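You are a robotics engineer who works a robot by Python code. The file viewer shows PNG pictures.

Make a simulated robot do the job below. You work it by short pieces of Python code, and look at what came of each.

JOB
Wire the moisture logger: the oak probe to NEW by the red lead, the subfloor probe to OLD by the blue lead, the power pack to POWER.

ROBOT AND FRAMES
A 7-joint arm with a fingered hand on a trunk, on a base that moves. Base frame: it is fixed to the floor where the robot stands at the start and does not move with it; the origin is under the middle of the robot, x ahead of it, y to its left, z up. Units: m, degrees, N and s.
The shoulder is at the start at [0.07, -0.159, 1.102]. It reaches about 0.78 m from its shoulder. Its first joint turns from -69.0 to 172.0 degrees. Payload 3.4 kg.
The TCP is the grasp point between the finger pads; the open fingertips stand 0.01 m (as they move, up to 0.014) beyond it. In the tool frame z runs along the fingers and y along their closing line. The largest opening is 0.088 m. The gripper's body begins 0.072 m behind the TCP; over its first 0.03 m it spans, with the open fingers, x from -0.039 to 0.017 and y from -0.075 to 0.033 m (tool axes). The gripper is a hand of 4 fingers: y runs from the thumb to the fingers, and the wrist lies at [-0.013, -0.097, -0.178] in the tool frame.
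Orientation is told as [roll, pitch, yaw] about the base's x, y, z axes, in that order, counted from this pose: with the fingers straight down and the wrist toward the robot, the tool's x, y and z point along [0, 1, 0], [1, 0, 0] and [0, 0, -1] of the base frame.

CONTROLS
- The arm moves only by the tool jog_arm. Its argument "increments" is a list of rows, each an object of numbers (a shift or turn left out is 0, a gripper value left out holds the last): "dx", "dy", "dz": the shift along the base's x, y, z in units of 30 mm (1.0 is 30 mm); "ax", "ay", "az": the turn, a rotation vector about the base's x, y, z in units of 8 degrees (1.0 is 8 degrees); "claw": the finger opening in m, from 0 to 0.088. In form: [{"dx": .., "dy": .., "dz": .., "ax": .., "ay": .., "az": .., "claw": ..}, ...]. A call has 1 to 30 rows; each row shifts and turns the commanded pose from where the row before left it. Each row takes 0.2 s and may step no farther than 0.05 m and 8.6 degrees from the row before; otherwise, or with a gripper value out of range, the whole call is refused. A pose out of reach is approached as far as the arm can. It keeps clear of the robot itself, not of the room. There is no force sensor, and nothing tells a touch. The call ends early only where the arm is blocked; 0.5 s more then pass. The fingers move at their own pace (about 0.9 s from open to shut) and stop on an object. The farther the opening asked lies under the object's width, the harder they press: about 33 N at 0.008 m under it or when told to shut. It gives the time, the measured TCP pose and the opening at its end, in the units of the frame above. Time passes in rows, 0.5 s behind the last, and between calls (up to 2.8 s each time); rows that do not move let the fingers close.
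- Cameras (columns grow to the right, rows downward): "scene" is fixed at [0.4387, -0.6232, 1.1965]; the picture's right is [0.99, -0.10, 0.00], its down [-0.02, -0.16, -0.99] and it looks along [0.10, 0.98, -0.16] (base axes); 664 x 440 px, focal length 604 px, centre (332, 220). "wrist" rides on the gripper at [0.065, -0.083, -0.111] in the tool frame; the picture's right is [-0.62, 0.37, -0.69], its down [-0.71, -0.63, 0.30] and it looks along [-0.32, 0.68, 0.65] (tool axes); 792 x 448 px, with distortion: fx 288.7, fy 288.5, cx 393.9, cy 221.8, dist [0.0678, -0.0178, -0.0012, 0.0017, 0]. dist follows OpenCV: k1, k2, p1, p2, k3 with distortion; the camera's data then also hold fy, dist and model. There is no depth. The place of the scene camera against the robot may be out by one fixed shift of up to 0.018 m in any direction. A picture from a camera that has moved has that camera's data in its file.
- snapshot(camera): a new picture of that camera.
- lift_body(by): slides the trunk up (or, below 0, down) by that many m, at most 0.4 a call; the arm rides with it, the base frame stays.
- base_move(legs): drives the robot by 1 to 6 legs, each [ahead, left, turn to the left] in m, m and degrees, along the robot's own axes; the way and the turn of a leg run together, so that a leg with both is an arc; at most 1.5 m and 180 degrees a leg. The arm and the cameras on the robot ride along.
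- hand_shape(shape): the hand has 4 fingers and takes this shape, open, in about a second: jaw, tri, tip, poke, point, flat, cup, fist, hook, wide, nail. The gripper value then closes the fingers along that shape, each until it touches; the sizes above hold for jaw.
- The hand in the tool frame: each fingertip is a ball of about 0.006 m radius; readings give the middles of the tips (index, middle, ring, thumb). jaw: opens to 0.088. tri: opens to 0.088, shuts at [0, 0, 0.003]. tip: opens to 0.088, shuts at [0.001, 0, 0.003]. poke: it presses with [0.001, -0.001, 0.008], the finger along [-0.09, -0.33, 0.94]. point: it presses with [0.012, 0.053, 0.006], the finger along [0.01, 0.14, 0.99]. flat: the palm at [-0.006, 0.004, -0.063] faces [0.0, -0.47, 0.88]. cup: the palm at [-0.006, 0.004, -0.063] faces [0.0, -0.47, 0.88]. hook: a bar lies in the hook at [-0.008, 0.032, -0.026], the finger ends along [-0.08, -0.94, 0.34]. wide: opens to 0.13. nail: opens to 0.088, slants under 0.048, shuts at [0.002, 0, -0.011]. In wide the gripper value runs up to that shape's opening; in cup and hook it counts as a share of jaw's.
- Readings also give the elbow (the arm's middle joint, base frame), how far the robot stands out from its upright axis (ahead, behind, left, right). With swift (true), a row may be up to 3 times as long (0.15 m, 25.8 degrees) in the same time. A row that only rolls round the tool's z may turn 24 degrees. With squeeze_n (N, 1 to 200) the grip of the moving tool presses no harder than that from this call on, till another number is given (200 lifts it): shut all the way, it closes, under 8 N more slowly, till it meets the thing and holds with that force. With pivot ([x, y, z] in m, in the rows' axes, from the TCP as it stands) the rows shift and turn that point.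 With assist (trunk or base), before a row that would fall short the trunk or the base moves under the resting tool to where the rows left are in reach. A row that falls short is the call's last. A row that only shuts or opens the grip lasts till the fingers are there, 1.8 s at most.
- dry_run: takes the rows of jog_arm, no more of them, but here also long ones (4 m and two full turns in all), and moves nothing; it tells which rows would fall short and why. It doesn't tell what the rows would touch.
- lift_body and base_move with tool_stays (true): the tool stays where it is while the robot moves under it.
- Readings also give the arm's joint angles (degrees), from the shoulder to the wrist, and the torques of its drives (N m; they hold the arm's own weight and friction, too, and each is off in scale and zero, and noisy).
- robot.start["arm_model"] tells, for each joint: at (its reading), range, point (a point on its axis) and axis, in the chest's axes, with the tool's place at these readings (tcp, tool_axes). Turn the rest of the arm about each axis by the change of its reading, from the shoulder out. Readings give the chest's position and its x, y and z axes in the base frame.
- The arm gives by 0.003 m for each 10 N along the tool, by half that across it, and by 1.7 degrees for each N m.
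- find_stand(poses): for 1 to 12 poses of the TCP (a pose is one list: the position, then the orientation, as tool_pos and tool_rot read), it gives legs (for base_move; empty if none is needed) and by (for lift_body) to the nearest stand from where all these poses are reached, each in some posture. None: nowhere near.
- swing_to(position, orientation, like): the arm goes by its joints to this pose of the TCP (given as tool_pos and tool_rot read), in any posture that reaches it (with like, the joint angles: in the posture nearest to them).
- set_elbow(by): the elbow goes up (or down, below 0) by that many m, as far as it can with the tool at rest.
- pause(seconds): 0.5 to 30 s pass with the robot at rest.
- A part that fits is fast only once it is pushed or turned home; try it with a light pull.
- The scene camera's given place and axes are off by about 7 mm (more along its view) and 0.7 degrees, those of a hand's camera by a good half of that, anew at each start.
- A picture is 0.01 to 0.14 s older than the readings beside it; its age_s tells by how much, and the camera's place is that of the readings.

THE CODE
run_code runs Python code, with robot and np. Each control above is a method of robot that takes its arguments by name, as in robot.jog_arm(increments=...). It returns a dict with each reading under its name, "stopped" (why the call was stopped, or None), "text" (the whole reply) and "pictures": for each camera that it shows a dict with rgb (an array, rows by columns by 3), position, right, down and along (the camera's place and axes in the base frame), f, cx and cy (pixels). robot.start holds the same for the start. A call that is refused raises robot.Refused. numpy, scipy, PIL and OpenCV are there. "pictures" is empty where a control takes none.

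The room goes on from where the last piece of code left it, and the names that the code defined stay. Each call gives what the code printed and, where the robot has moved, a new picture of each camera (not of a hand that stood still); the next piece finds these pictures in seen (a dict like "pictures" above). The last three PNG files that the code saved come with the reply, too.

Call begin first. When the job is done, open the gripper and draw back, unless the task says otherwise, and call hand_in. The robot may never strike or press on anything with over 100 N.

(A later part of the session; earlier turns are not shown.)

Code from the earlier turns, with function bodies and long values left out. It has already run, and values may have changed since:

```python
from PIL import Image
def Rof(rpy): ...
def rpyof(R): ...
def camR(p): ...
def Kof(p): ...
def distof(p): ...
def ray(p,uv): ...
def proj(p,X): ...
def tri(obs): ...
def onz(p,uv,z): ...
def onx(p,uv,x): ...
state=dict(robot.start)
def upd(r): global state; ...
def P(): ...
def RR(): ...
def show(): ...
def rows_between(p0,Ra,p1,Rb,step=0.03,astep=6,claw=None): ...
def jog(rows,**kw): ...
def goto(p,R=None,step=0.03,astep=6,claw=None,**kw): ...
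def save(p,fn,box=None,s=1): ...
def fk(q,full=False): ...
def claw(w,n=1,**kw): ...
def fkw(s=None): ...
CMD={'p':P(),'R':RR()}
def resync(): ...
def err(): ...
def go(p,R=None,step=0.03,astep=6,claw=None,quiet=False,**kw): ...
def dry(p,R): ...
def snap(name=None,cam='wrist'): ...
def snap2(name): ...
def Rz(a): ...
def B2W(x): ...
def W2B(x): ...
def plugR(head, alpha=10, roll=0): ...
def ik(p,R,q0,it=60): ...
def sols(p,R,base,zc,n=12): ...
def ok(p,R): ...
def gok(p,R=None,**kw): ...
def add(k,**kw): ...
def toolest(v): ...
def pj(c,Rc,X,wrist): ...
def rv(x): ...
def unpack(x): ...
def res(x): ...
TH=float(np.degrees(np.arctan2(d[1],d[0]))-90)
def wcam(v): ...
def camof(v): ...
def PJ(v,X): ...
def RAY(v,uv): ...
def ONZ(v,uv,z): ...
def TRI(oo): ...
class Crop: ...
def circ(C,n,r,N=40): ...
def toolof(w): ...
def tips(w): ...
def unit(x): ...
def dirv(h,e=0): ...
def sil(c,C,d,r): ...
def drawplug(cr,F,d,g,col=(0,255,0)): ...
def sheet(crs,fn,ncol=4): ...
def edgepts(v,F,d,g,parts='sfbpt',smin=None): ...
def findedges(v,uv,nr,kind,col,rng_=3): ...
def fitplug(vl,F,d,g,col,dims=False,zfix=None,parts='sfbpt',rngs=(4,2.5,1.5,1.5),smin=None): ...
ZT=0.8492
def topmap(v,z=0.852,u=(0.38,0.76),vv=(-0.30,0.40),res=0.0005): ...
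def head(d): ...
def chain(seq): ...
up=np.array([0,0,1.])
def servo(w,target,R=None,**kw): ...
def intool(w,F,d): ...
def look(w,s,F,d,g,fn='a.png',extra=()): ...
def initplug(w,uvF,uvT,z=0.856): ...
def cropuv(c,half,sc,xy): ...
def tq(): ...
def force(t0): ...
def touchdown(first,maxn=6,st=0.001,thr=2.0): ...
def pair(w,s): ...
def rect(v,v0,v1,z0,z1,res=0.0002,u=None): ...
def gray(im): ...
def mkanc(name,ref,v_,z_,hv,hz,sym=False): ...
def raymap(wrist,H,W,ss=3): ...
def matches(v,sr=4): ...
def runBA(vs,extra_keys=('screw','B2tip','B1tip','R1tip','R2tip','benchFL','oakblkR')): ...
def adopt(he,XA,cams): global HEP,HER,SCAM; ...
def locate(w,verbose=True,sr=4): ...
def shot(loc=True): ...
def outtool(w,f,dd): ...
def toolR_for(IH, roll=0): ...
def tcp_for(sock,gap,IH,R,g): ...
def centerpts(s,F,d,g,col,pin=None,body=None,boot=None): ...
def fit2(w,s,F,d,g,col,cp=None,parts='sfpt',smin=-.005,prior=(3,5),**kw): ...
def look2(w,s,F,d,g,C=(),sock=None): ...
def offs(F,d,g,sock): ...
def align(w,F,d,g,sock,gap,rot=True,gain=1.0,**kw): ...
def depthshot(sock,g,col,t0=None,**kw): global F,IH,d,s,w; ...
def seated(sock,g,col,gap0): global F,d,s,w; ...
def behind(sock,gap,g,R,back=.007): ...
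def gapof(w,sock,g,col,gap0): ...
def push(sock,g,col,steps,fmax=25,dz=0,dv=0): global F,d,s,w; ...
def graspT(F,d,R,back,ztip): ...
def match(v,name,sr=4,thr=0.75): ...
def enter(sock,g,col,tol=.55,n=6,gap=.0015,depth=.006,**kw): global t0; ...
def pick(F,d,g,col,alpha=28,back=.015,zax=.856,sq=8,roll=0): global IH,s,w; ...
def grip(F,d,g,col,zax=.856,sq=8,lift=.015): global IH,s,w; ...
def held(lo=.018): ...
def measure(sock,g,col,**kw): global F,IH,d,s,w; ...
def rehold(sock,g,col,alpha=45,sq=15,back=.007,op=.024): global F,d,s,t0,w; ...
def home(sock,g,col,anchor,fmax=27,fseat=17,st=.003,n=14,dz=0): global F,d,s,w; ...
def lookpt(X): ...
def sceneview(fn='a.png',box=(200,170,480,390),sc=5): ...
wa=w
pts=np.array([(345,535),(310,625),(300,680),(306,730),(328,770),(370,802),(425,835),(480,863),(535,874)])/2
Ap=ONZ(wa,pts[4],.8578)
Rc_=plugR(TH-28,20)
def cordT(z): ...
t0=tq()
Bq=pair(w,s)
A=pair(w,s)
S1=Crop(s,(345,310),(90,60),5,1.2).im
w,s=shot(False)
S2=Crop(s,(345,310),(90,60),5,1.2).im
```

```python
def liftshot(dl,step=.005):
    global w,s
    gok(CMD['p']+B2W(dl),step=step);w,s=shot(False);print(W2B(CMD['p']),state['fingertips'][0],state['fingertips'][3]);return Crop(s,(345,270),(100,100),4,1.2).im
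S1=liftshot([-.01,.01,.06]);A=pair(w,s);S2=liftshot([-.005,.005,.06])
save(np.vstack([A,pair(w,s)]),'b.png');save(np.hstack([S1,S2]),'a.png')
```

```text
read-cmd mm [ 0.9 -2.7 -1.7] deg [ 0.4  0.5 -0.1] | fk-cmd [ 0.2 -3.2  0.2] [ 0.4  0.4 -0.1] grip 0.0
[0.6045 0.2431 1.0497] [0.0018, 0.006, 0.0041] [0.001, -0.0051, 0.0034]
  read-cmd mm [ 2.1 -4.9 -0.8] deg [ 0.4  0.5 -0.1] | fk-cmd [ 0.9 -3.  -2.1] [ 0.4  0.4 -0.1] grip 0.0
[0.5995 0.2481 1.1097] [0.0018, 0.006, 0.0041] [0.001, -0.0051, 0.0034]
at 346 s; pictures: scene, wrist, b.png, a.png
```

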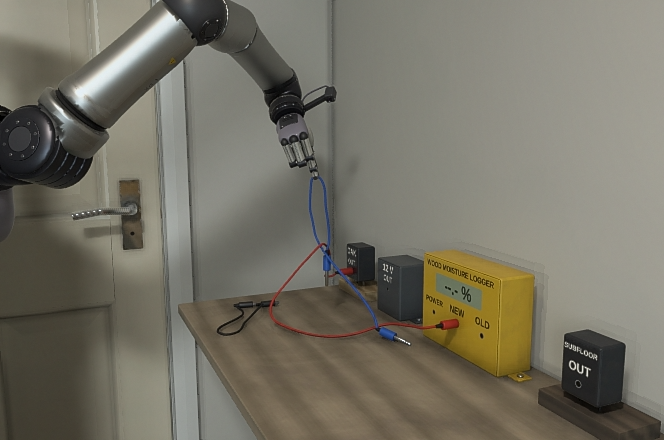

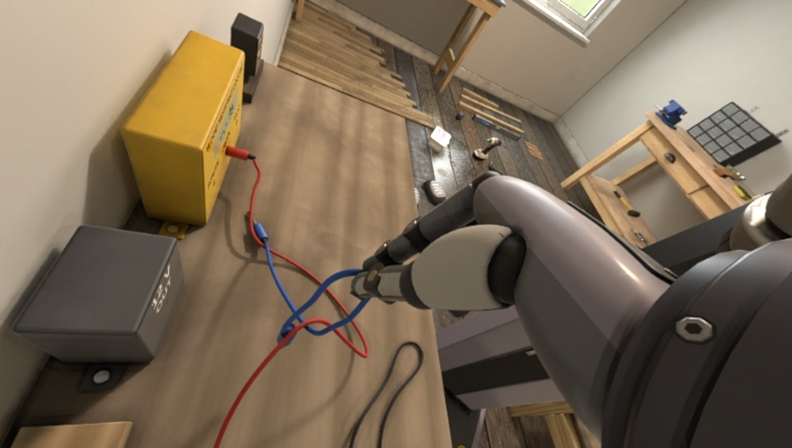

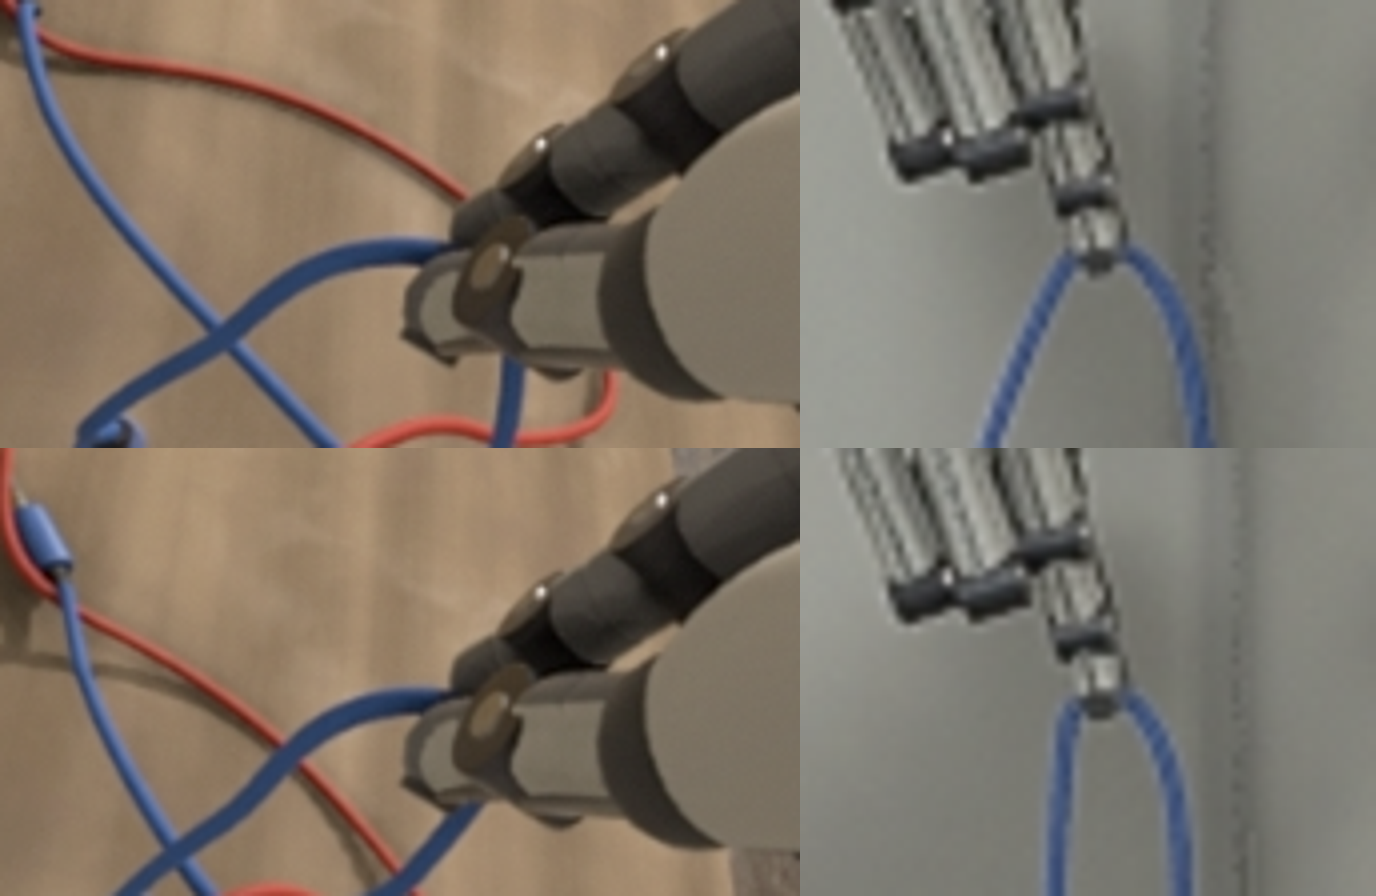

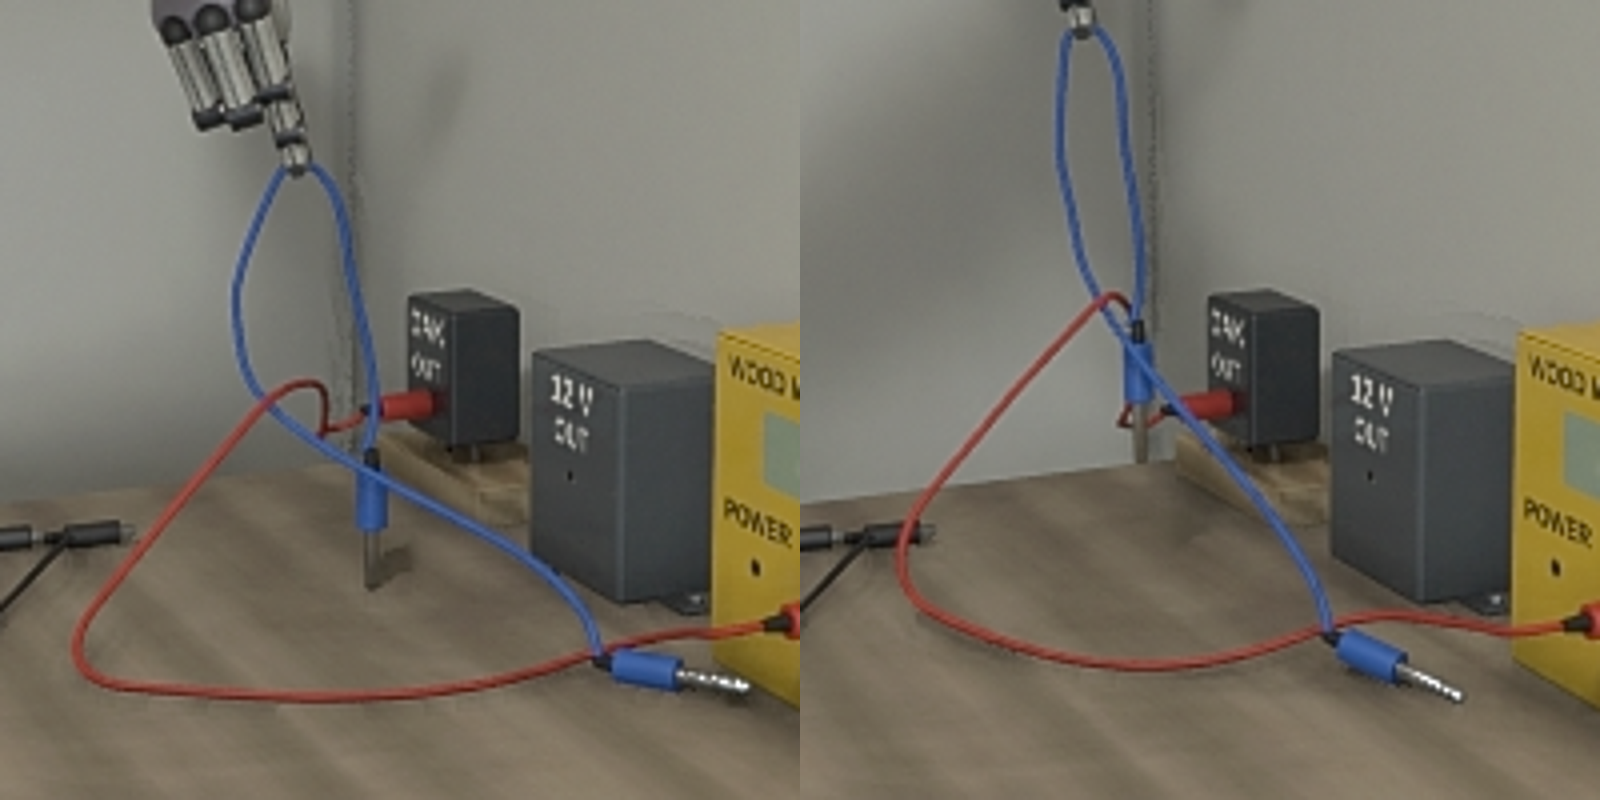

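```python
def liftshot(dl,step=.005):
    global w,s
    gok(CMD['p']+B2W(dl),step=step);w,s=shot(False);print(W2B(CMD['p']),state['fingertips'][0],state['fingertips'][3],state['joint angles']);return Crop(s,(345,230),(100,130),4,1.2).im
S1=liftshot([0,-.01,.05]);A=pair(w,s);S2=liftshot([0,-.01,.05])
save(np.hstack([S1,S2]),'a.png');save(Crop(w,(310,290),(110,90),5,1.2).im,'b.png')
```

```text
read-cmd mm [ 0.1 -5.2 -0. ] deg [ 0.4  0.5 -0.1] | fk-cmd [-0.3 -3.6 -1.4] [ 0.4  0.4 -0.1] grip 0.0
[0.5995 0.2381 1.1597] [0.0018, 0.006, 0.0041] [0.001, -0.0051, 0.0034] [164.5, 24.4, -20.2, 87.2, 129.9, 96.2, -18.7]
  read-cmd mm [ 3.  -5.2 -2.9] deg [ 0.4  0.5 -0.1] | fk-cmd [ 1.9 -3.8 -3.4] [ 0.4  0.3 -0.1] grip 0.0
[0.5995 0.2281 1.2097] [0.0018, 0.006, 0.0041] [0.001, -0.0051, 0.0034] [164.5, 17.6, -26.9, 81.4, 135.5, 97.5, -29.1]
at 355 s; pictures: scene, wrist, a.png, b.png
```

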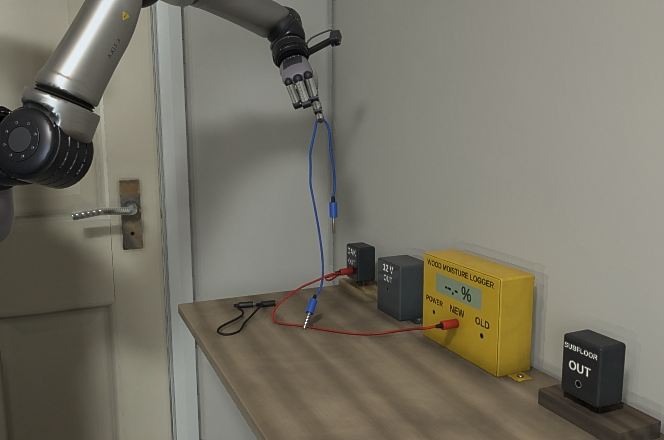

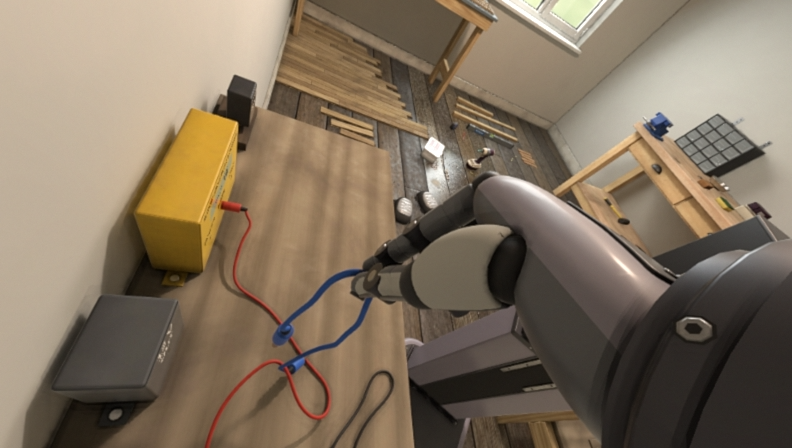

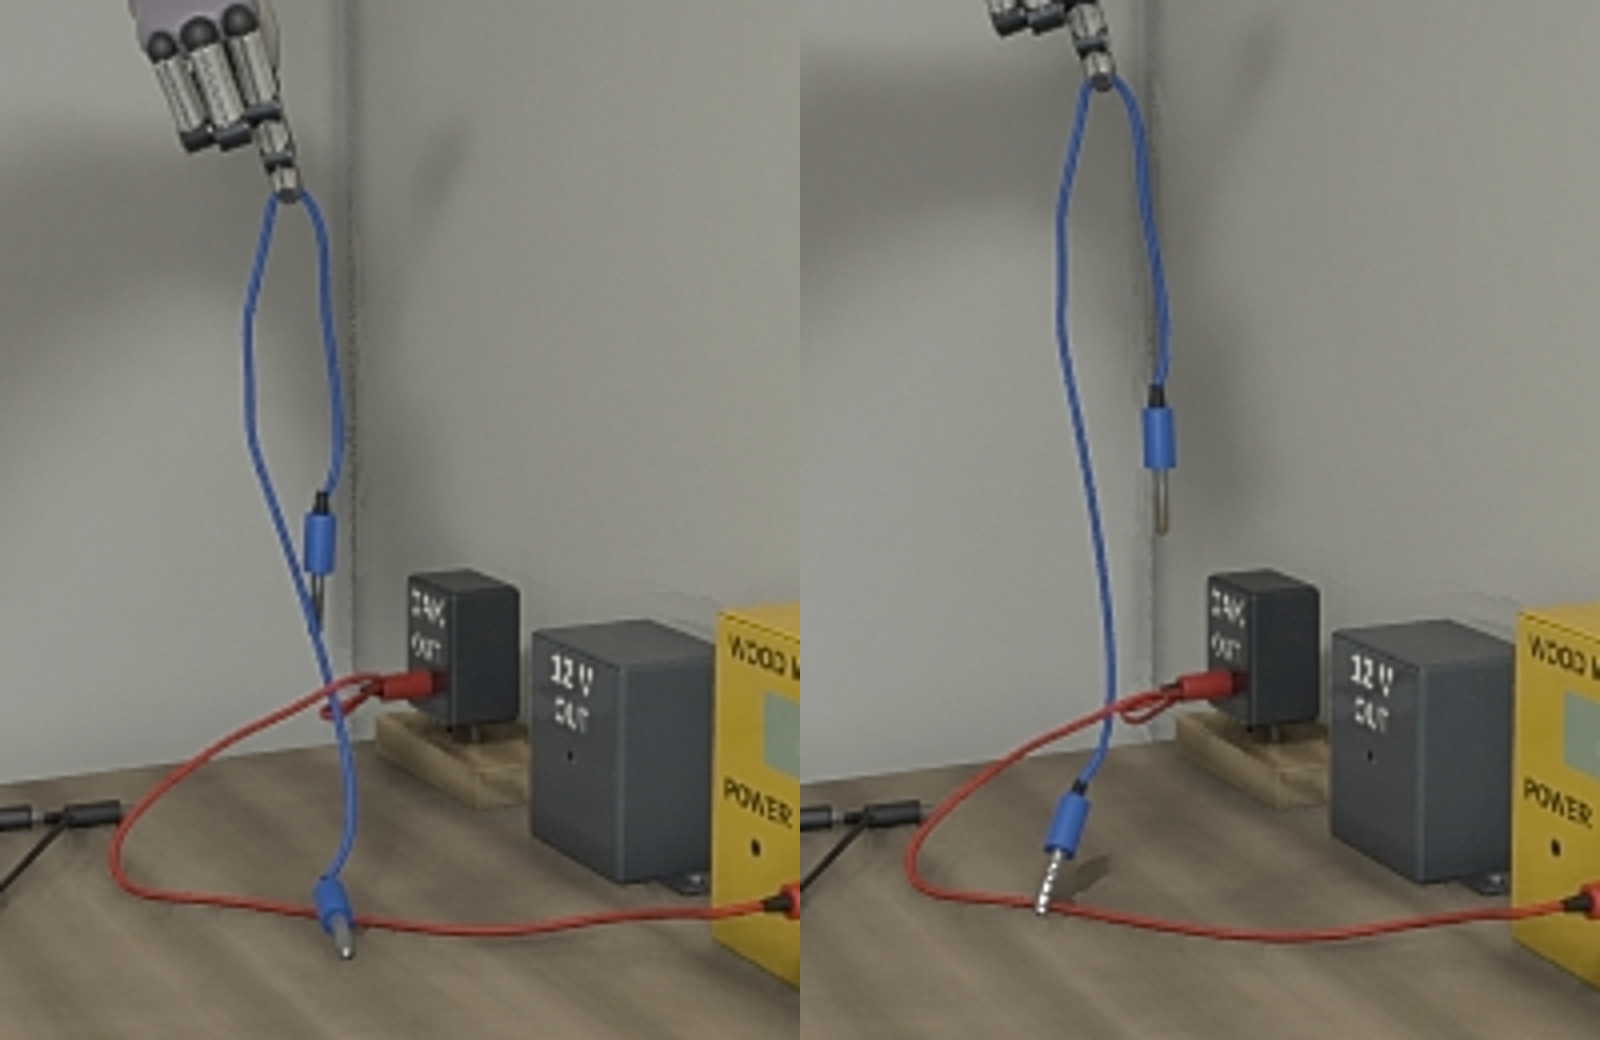

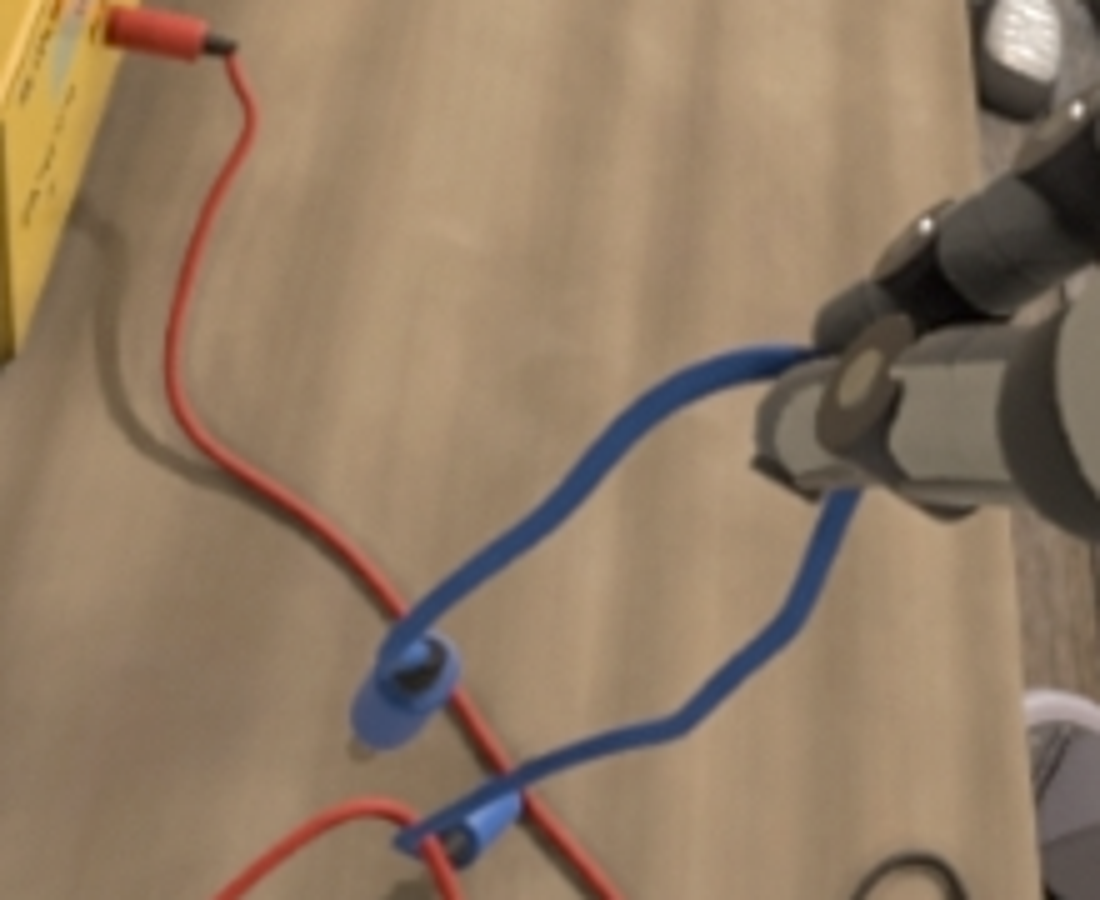

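```python
def liftshot(dl,step=.005):
    global w,s
    gok(CMD['p']+B2W(dl),step=step);w,s=shot(False);print(W2B(CMD['p']),state['fingertips'][0],state['fingertips'][3],state['joint angles'],state['chest position']);return Crop(s,(345,200),(100,160),3,1.2).im
S1=liftshot([0,0.005,.05]);S2=liftshot([0,0,.05])
save(np.hstack([S1,S2]),'a.png');save(Crop(w,(310,320),(110,90),5,1.2).im,'b.png')
```

```text
read-cmd mm [ 3.4 -5.3 -5.4] deg [ 0.4  0.5 -0.1] | fk-cmd [ 1.7 -4.  -4.9] [ 0.3  0.3 -0. ] grip 0.0
[0.5995 0.2331 1.2597] [0.0018, 0.006, 0.0041] [0.001, -0.0051, 0.0034] [162.8, 14.0, -29.5, 72.5, 138.6, 102.8, -37.0] [-0.0673, 0.238, 1.1618]
  read-cmd mm [ 1.9 -4.9 -6.1] deg [ 0.4  0.5 -0.1] | fk-cmd [ 1.3 -3.6 -5.1] [ 0.3  0.3 -0.1] grip 0.0
[0.5995 0.2331 1.3097] [0.0018, 0.006, 0.0041] [0.001, -0.0051, 0.0034] [161.4, 14.4, -29.0, 60.7, 136.8, 110.7, -44.1] [-0.0673, 0.238, 1.1618]
at 364 s; pictures: scene, wrist, a.png, b.png
```

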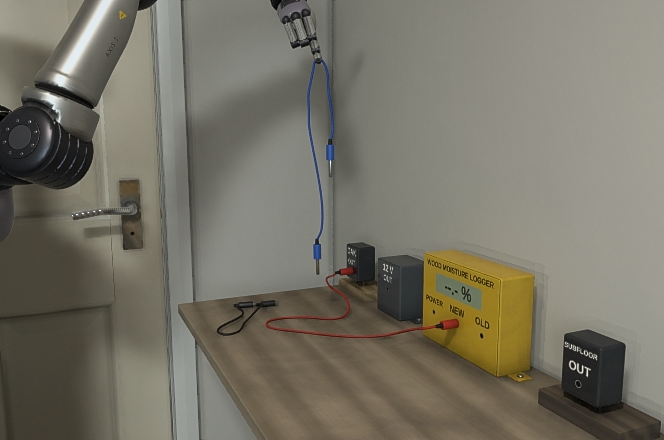

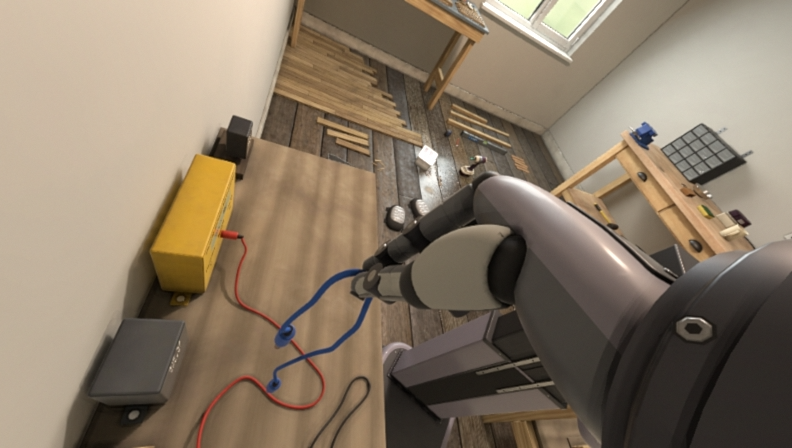

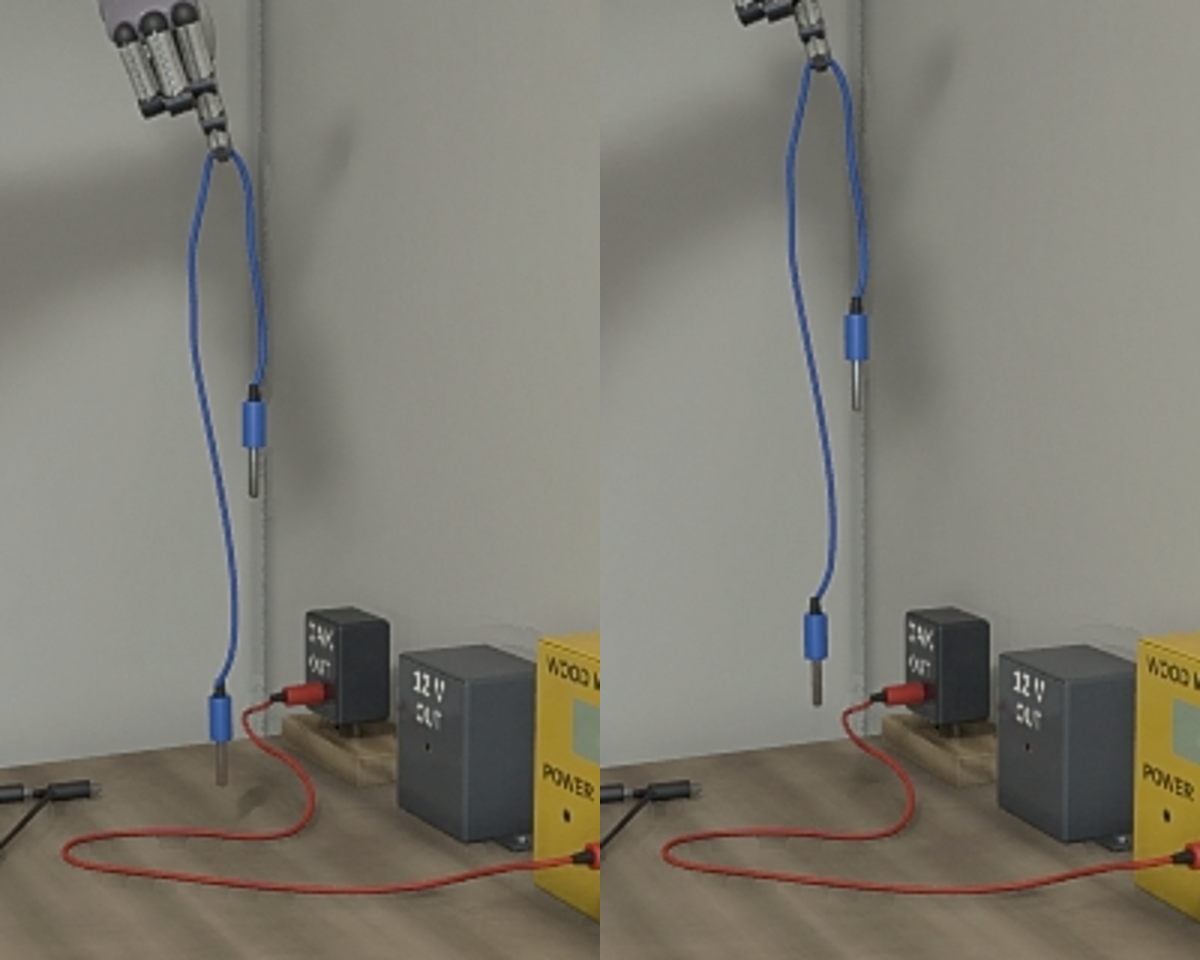

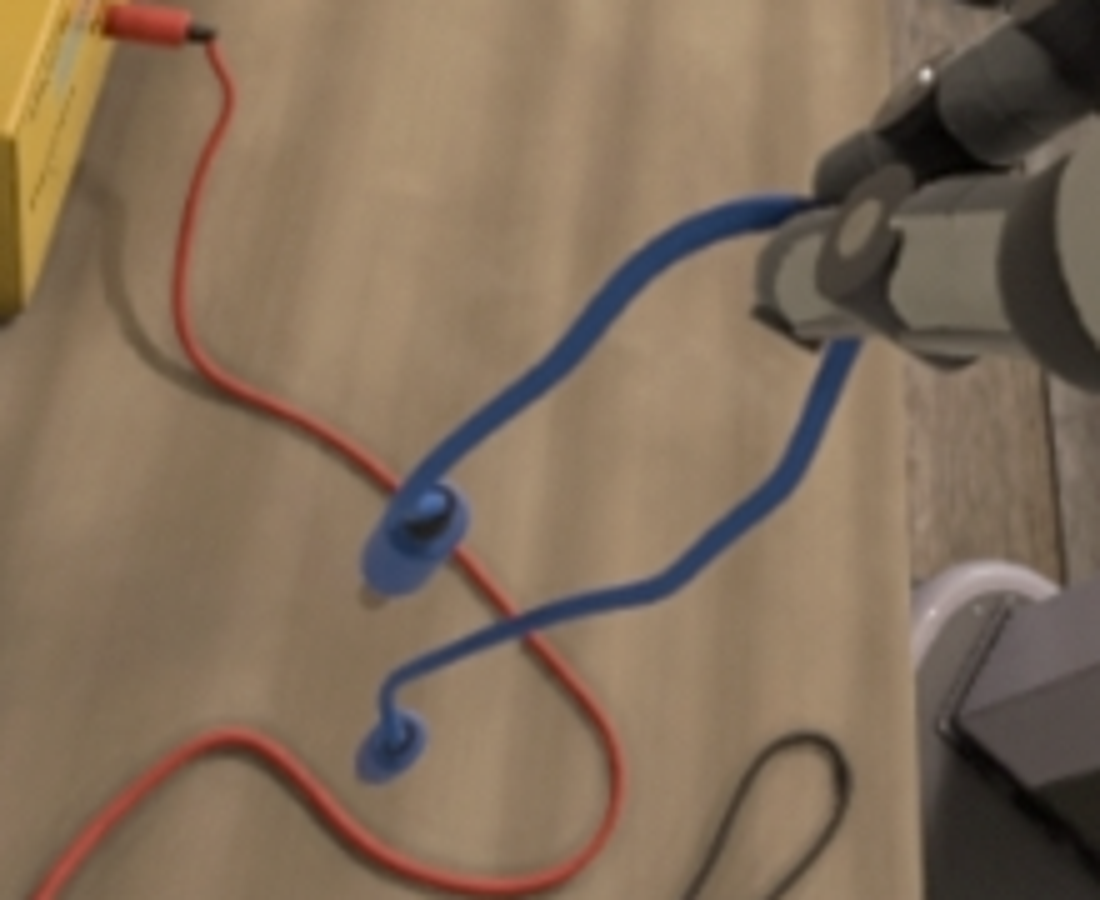

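```python
for hd,al in((-28,20),(0,20),(0,28),(20,28)):
    R=plugR(TH+hd,al);print(hd,al)
    chain([(B2W([.58,.05,1.29]),R),(B2W([.635,-.19,1.26]),R),(B2W([.63,-.19,1.235]),R),(B2W([.55,-.18,1.15]),R),(B2W([.57,-.02,1.07]),R),(B2W([.49,-.01,.97]),R),(B2W([.425,0.0,ZT+.02]),R)])
```

```text
-28 20
[3, 7, 8, 10, 13, 15, 17] would fall short: row 7 (row 7: joint 1, 5 at its end (1 is at the shoulder); short by 0.011 m and 1.0 degrees; another posture of the arm reaches the last pose; with assist the robot looks for a place from which the rows are in reach)

0 20
[3, 7, 8, 10, 13, 15, 17] would fall short: row 6, 7, 8, 9, 10, 11 (row 6: joint 1, 5 at its end (1 is at the shoulder); short by 0.053 m and 1.0 degrees; another posture of the arm reaches the last pose; with assist the robot looks for a place from which the rows are in reach)

0 28
[3, 7, 8, 10, 13, 15, 17] would fall short: row 5, 6, 7, 8, 9, 10, 11 (row 5: joint 1, 5 at its end (1 is at the shoulder); short by 0.032 m and 1.0 degrees; another posture of the arm reaches the last pose; with assist the robot looks for a place from which the rows are in reach)

20 28
[4, 8, 9, 11, 14, 16, 18] would fall short: row 4, 5, 6, 7, 8, 9, 10, 11, 12, 13, 14, 18 (row 4: joint 1, 5 at its end (1 is at the shoulder); short by 0.045 m and 12.0 degrees; another posture of the arm reaches the last pose; with assist the robot looks for a place from which the rows are in reach)
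at 368 s; pictures: scene, wrist
```

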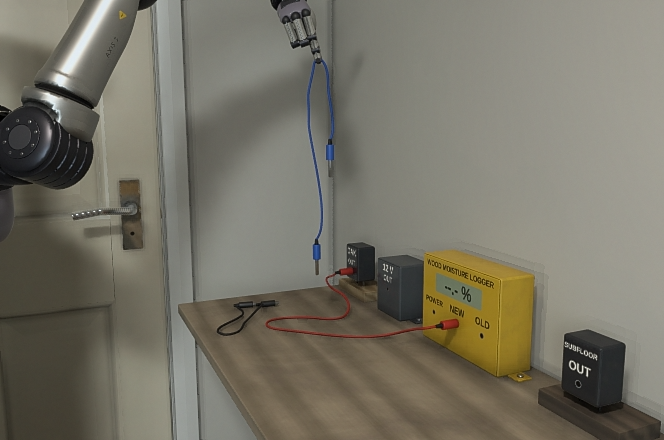

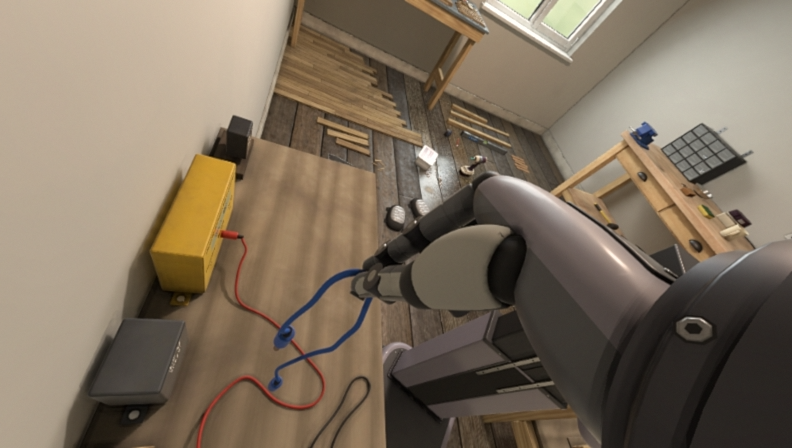

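```python
for hd,al,ro in((-35,20,0),(-45,20,0),(-40,10,0),(-35,20,15),(-35,20,-15)):
    R=plugR(TH+hd,al,ro);print(hd,al,ro)
    chain([(B2W([.58,.05,1.29]),R),(B2W([.635,-.18,1.26]),R),(B2W([.63,-.18,1.235]),R),(B2W([.55,-.175,1.15]),R),(B2W([.57,-.02,1.07]),R),(B2W([.49,-.01,.97]),R),(B2W([.425,0.0,ZT+.02]),R)])
```

```text
-35 20 0
[3, 6, 7, 9, 12, 14, 16] would fall short: row 6 (row 6: joint 1 at its end (1 is at the shoulder); short by 0.024 m and 0.0 degrees; another posture of the arm reaches the last pose; with assist the robot looks for a place from which the rows are in reach)

-45 20 0
[3, 6, 7, 9, 12, 14, 16] would fall short: row 6, 7 (row 6: the arm is stretched; short by 0.056 m and 0.0 degrees; another posture of the arm reaches the last pose; with assist the robot looks for a place from which the rows are in reach)

-40 10 0
[3, 6, 7, 9, 12, 14, 16] would fall short: row 5, 6, 7, 8 (row 5: the arm is stretched; short by 0.018 m and 0.0 degrees; another posture of the arm reaches the last pose; with assist the robot looks for a place from which the rows are in reach)

-35 20 15
[3, 6, 7, 9, 12, 14, 16] would fall short: row 5, 6, 7, 8, 9, 10 (row 5: joint 1, 5 at its end (1 is at the shoulder); short by 0.021 m and 1.0 degrees; another posture of the arm reaches the last pose; with assist the robot looks for a place from which the rows are in reach)

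-35 20 -15
[3, 6, 7, 9, 12, 14, 16] would fall short: row 6 (row 6: the arm is stretched; short by 0.008 m and 0.0 degrees; another posture of the arm reaches the last pose; with assist the robot looks for a place from which the rows are in reach)
at 371 s; pictures: scene, wrist
```

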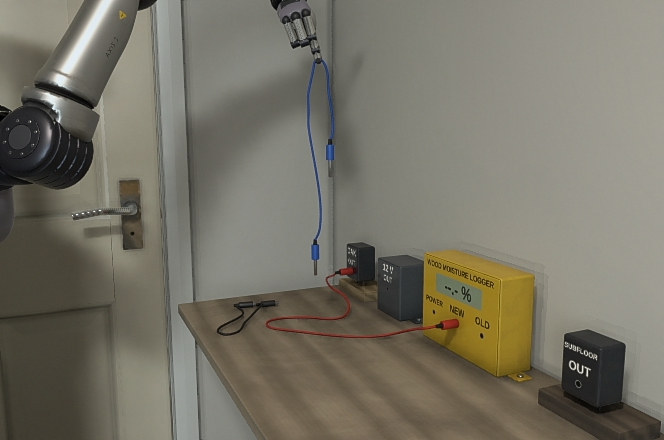

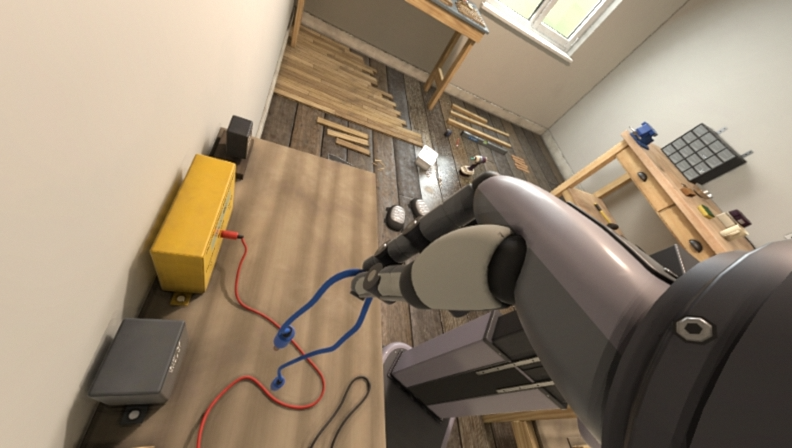

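```python
def basego(du,dv,turn=0,**kw):
    h=np.radians(state['robot x, y, heading'][2]);D=B2W([du,dv,0]);a=D[0]*np.cos(h)+D[1]*np.sin(h);l=-D[0]*np.sin(h)+D[1]*np.cos(h)
    r=upd(robot.base_move(legs=[[float(a),float(l),float(turn)]],**kw));resync();show();print('base bench',W2B(np.r_[state['robot x, y, heading'][:2],0]),'tcp',W2B(P()));return r
basego(0,-.16)
w,s=shot()
R=plugR(TH-28,20)
chain([(B2W([.635,-.19,1.26]),R),(B2W([.63,-.19,1.235]),R),(B2W([.55,-.18,1.15]),R),(B2W([.57,-.02,1.07]),R),(B2W([.49,-.01,.97]),R),(B2W([.425,0.0,ZT+.02]),R)])
```

```text
t 376.0 pos [0.5467, 0.2559, 1.3046] rot [19.8, 0.0, -99.0] grip 0.0 q [161.4, 14.5, -29.0, 60.7, 136.8, 110.7, -44.1] base [-0.0222, 0.0903, 72.4] chest [-0.0175, 0.0841, 1.1622] elbow [0.2677, 0.182, 1.4085]
base bench [0.0078 0.0927 0.    ] tcp [0.5998 0.0681 1.3046]
locate n=2 shift [ 0.3 -0.   0. ] rms px 0.46 sd [0.36 0.39 0.58]
[4, 5, 7, 10, 12, 14] every row is in reach
at 377 s; pictures: scene, wrist
```

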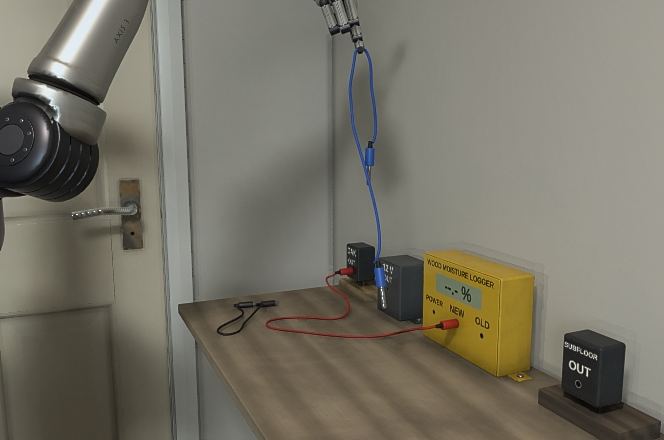

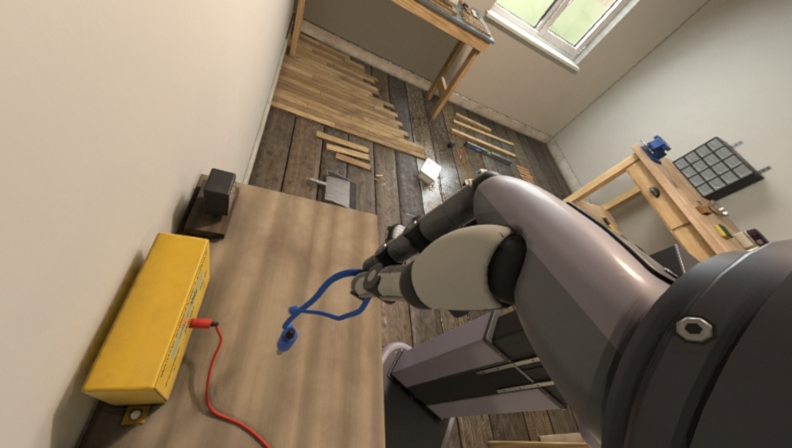

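```python
gok(B2W([.635,-.185,1.265]),R,step=.008);robot.pause(seconds=3);show()
def sv(): 
    global w,s
    w,s=shot(False);return Crop(s,(450,230),(110,200),2.5,1.2).im if False else np.array(Image.fromarray(s['rgb'][20:440,300:620]).resize((640,840),Image.BICUBIC))
S0=sv()
gok(B2W([.635,-.185,1.237]),step=.005)
gok(B2W([.575,-.185,1.205]),step=.006);S1=sv()
gok(B2W([.50,-.175,1.15]),step=.007);S2=sv()
save(np.hstack([S0,S1,S2]),'a.png');save(topmap(w,u=(.36,.76),vv=(-.35,.2)),'c.png')
```

```text
read-cmd mm [2.7 4.1 1.3] deg [-0.1 -0.2 -0.1] | fk-cmd [0.1 3.8 1.4] [-0.1 -0.3 -0.1] grip 0.0
t 387.4 pos [0.6635, 0.0313, 1.2663] rot [20.2, -0.1, -99.5] grip 0.0 q [168.5, 27.5, -63.7, 55.6, 137.8, 87.0, -69.0] base [-0.0221, 0.0902, 72.4] chest [-0.0176, 0.0849, 1.1469] elbow [0.3154, 0.1148, 1.3744]
  read-cmd mm [1.8 1.9 0.6] deg [-0.1 -0.2 -0.2] | fk-cmd [-0.5  2.7  1.8] [-0.1 -0.4 -0.2] grip 0.0
  read-cmd mm [ 0.3  2.1 -0.3] deg [-0.1 -0.2 -0.1] | fk-cmd [-1.5  1.8  0.3] [-0.2 -0.4 -0.1] grip 0.0
  read-cmd mm [0.4 3.6 1. ] deg [-0.1 -0.3 -0.2] | fk-cmd [-1.4  2.8  1.1] [-0.2 -0.4 -0.2] grip 0.0
at 400 s; pictures: scene, wrist, a.png, c.png
```

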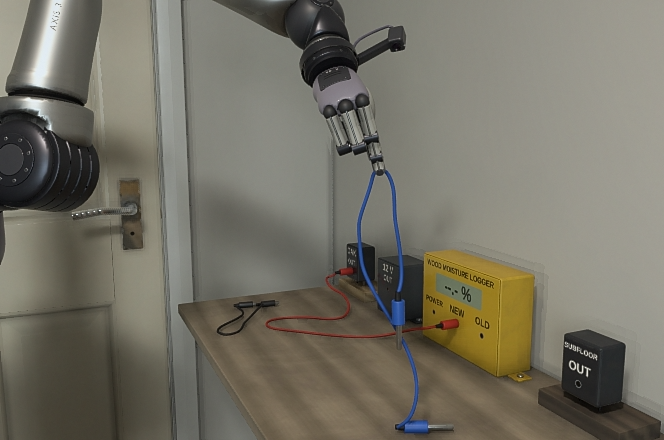

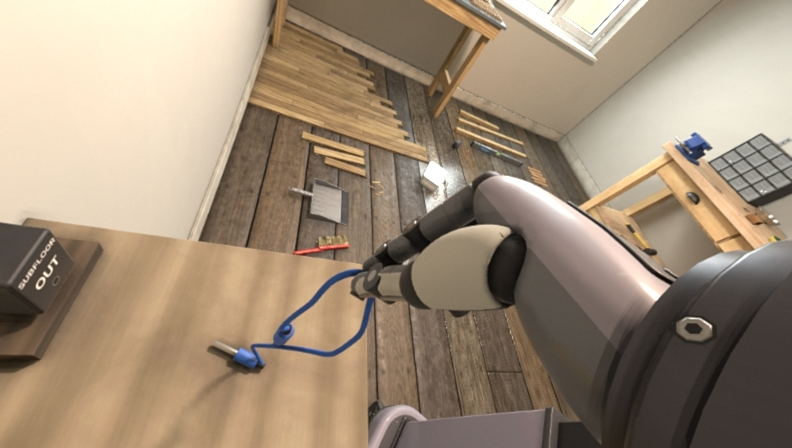

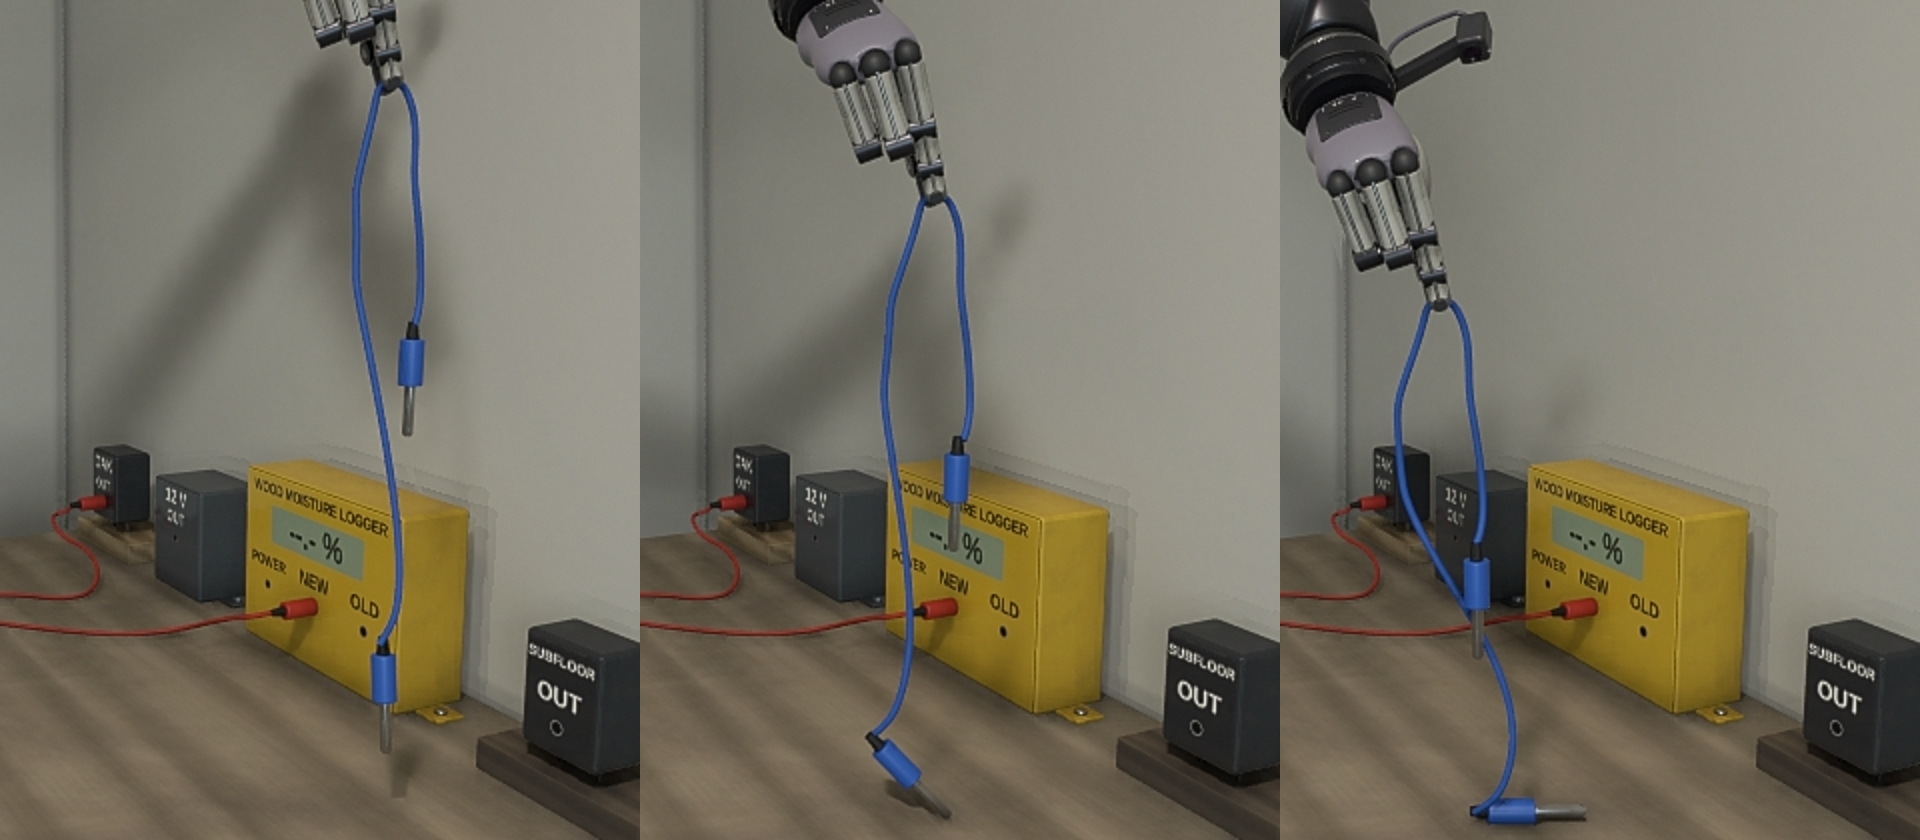

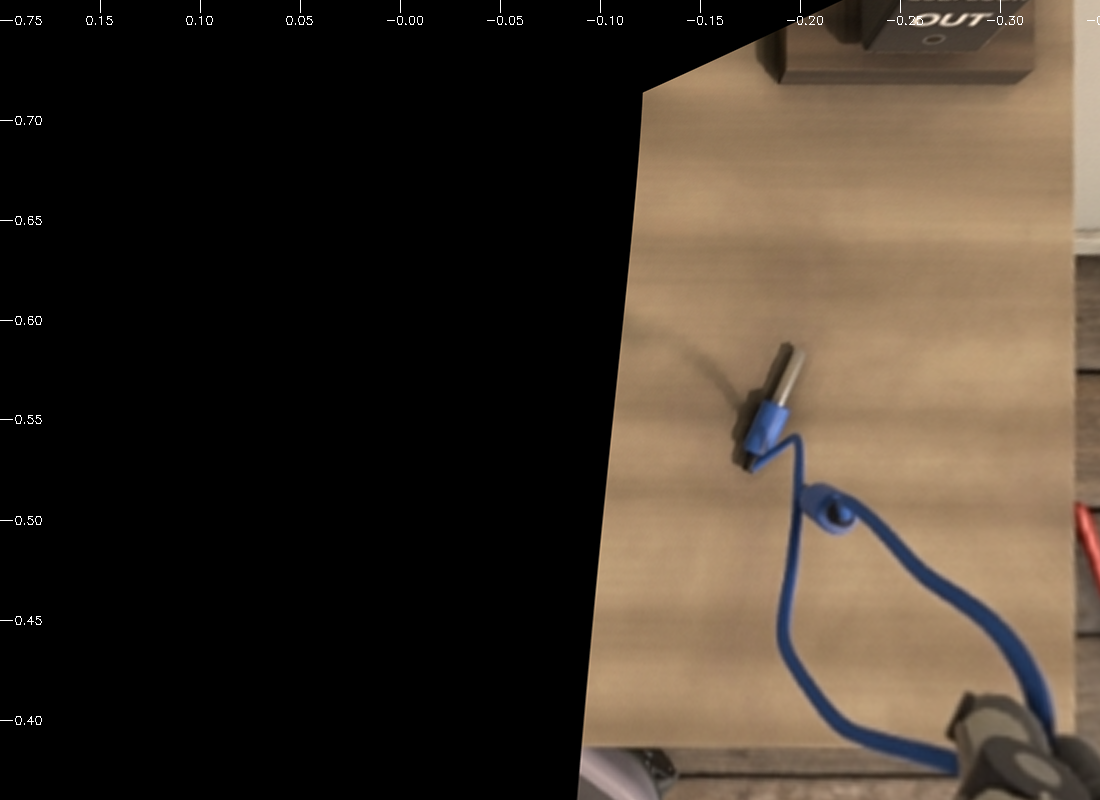

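```python
chain([(B2W([.50,-.08,1.13]),R),(B2W([.57,.035,1.065]),R),(B2W([.57,.038,1.05]),R),(B2W([.51,.05,1.0]),R),(B2W([.43,.075,ZT+.06]),R),(B2W([.425,.08,ZT+.02]),R)])
def sv(): 
    global w,s
    w,s=shot(False);return np.array(Image.fromarray(s['rgb'][180:440,240:500]).resize((650,650),Image.BICUBIC))
gok(B2W([.50,-.08,1.13]),step=.008)
gok(B2W([.57,.035,1.068]),step=.008);robot.pause(seconds=1.5);S0=sv()
gok(B2W([.565,.038,1.052]),step=.005)
gok(B2W([.505,.05,1.005]),step=.006);S1=sv()
gok(B2W([.44,.07,ZT+.075]),step=.006);S2=sv();show()
save(np.hstack([S0,S1,S2]),'a.png');save(topmap(w,u=(.36,.76),vv=(-.35,.2)),'c.png')
```

```text
[2, 4, 5, 6, 8, 9] every row is in reach

  read-cmd mm [ 0.7  0.5 -1. ] deg [-0.1 -0.2 -0.2] | fk-cmd [0.8 0.2 0.3] [-0.2 -0.3 -0.2] grip 0.0
  read-cmd mm [ 0.7  2.1 -1.2] deg [-0.2 -0.2 -0.2] | fk-cmd [0.6 1.2 0.4] [-0.2 -0.4 -0.2] grip 0.0
  read-cmd mm [ 3.1  1.8 -0.7] deg [-0.1 -0.3 -0.2] | fk-cmd [1.9 0.7 0.5] [-0.1 -0.4 -0.2] grip 0.0
  read-cmd mm [ 3.9  1.6 -0.4] deg [-0.1 -0.3 -0.1] | fk-cmd [2.9 1.  0.8] [-0.2 -0.4 -0.2] grip 0.0
  read-cmd mm [2.6 2.5 0. ] deg [-0.2 -0.2 -0.1] | fk-cmd [0.  3.2 0.7] [-0.2 -0.4 -0.2] grip 0.0
t 418.9 pos [0.3973, 0.2092, 0.9242] rot [20.2, -0.2, -99.5] grip 0.0 q [145.0, 5.5, -22.3, 131.1, 143.6, 45.9, 8.3] base [-0.0221, 0.0902, 72.4] chest [-0.0186, 0.0869, 1.1476] elbow [0.2428, 0.2644, 1.3595]
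at 419 s; pictures: scene, wrist, a.png, c.png
```

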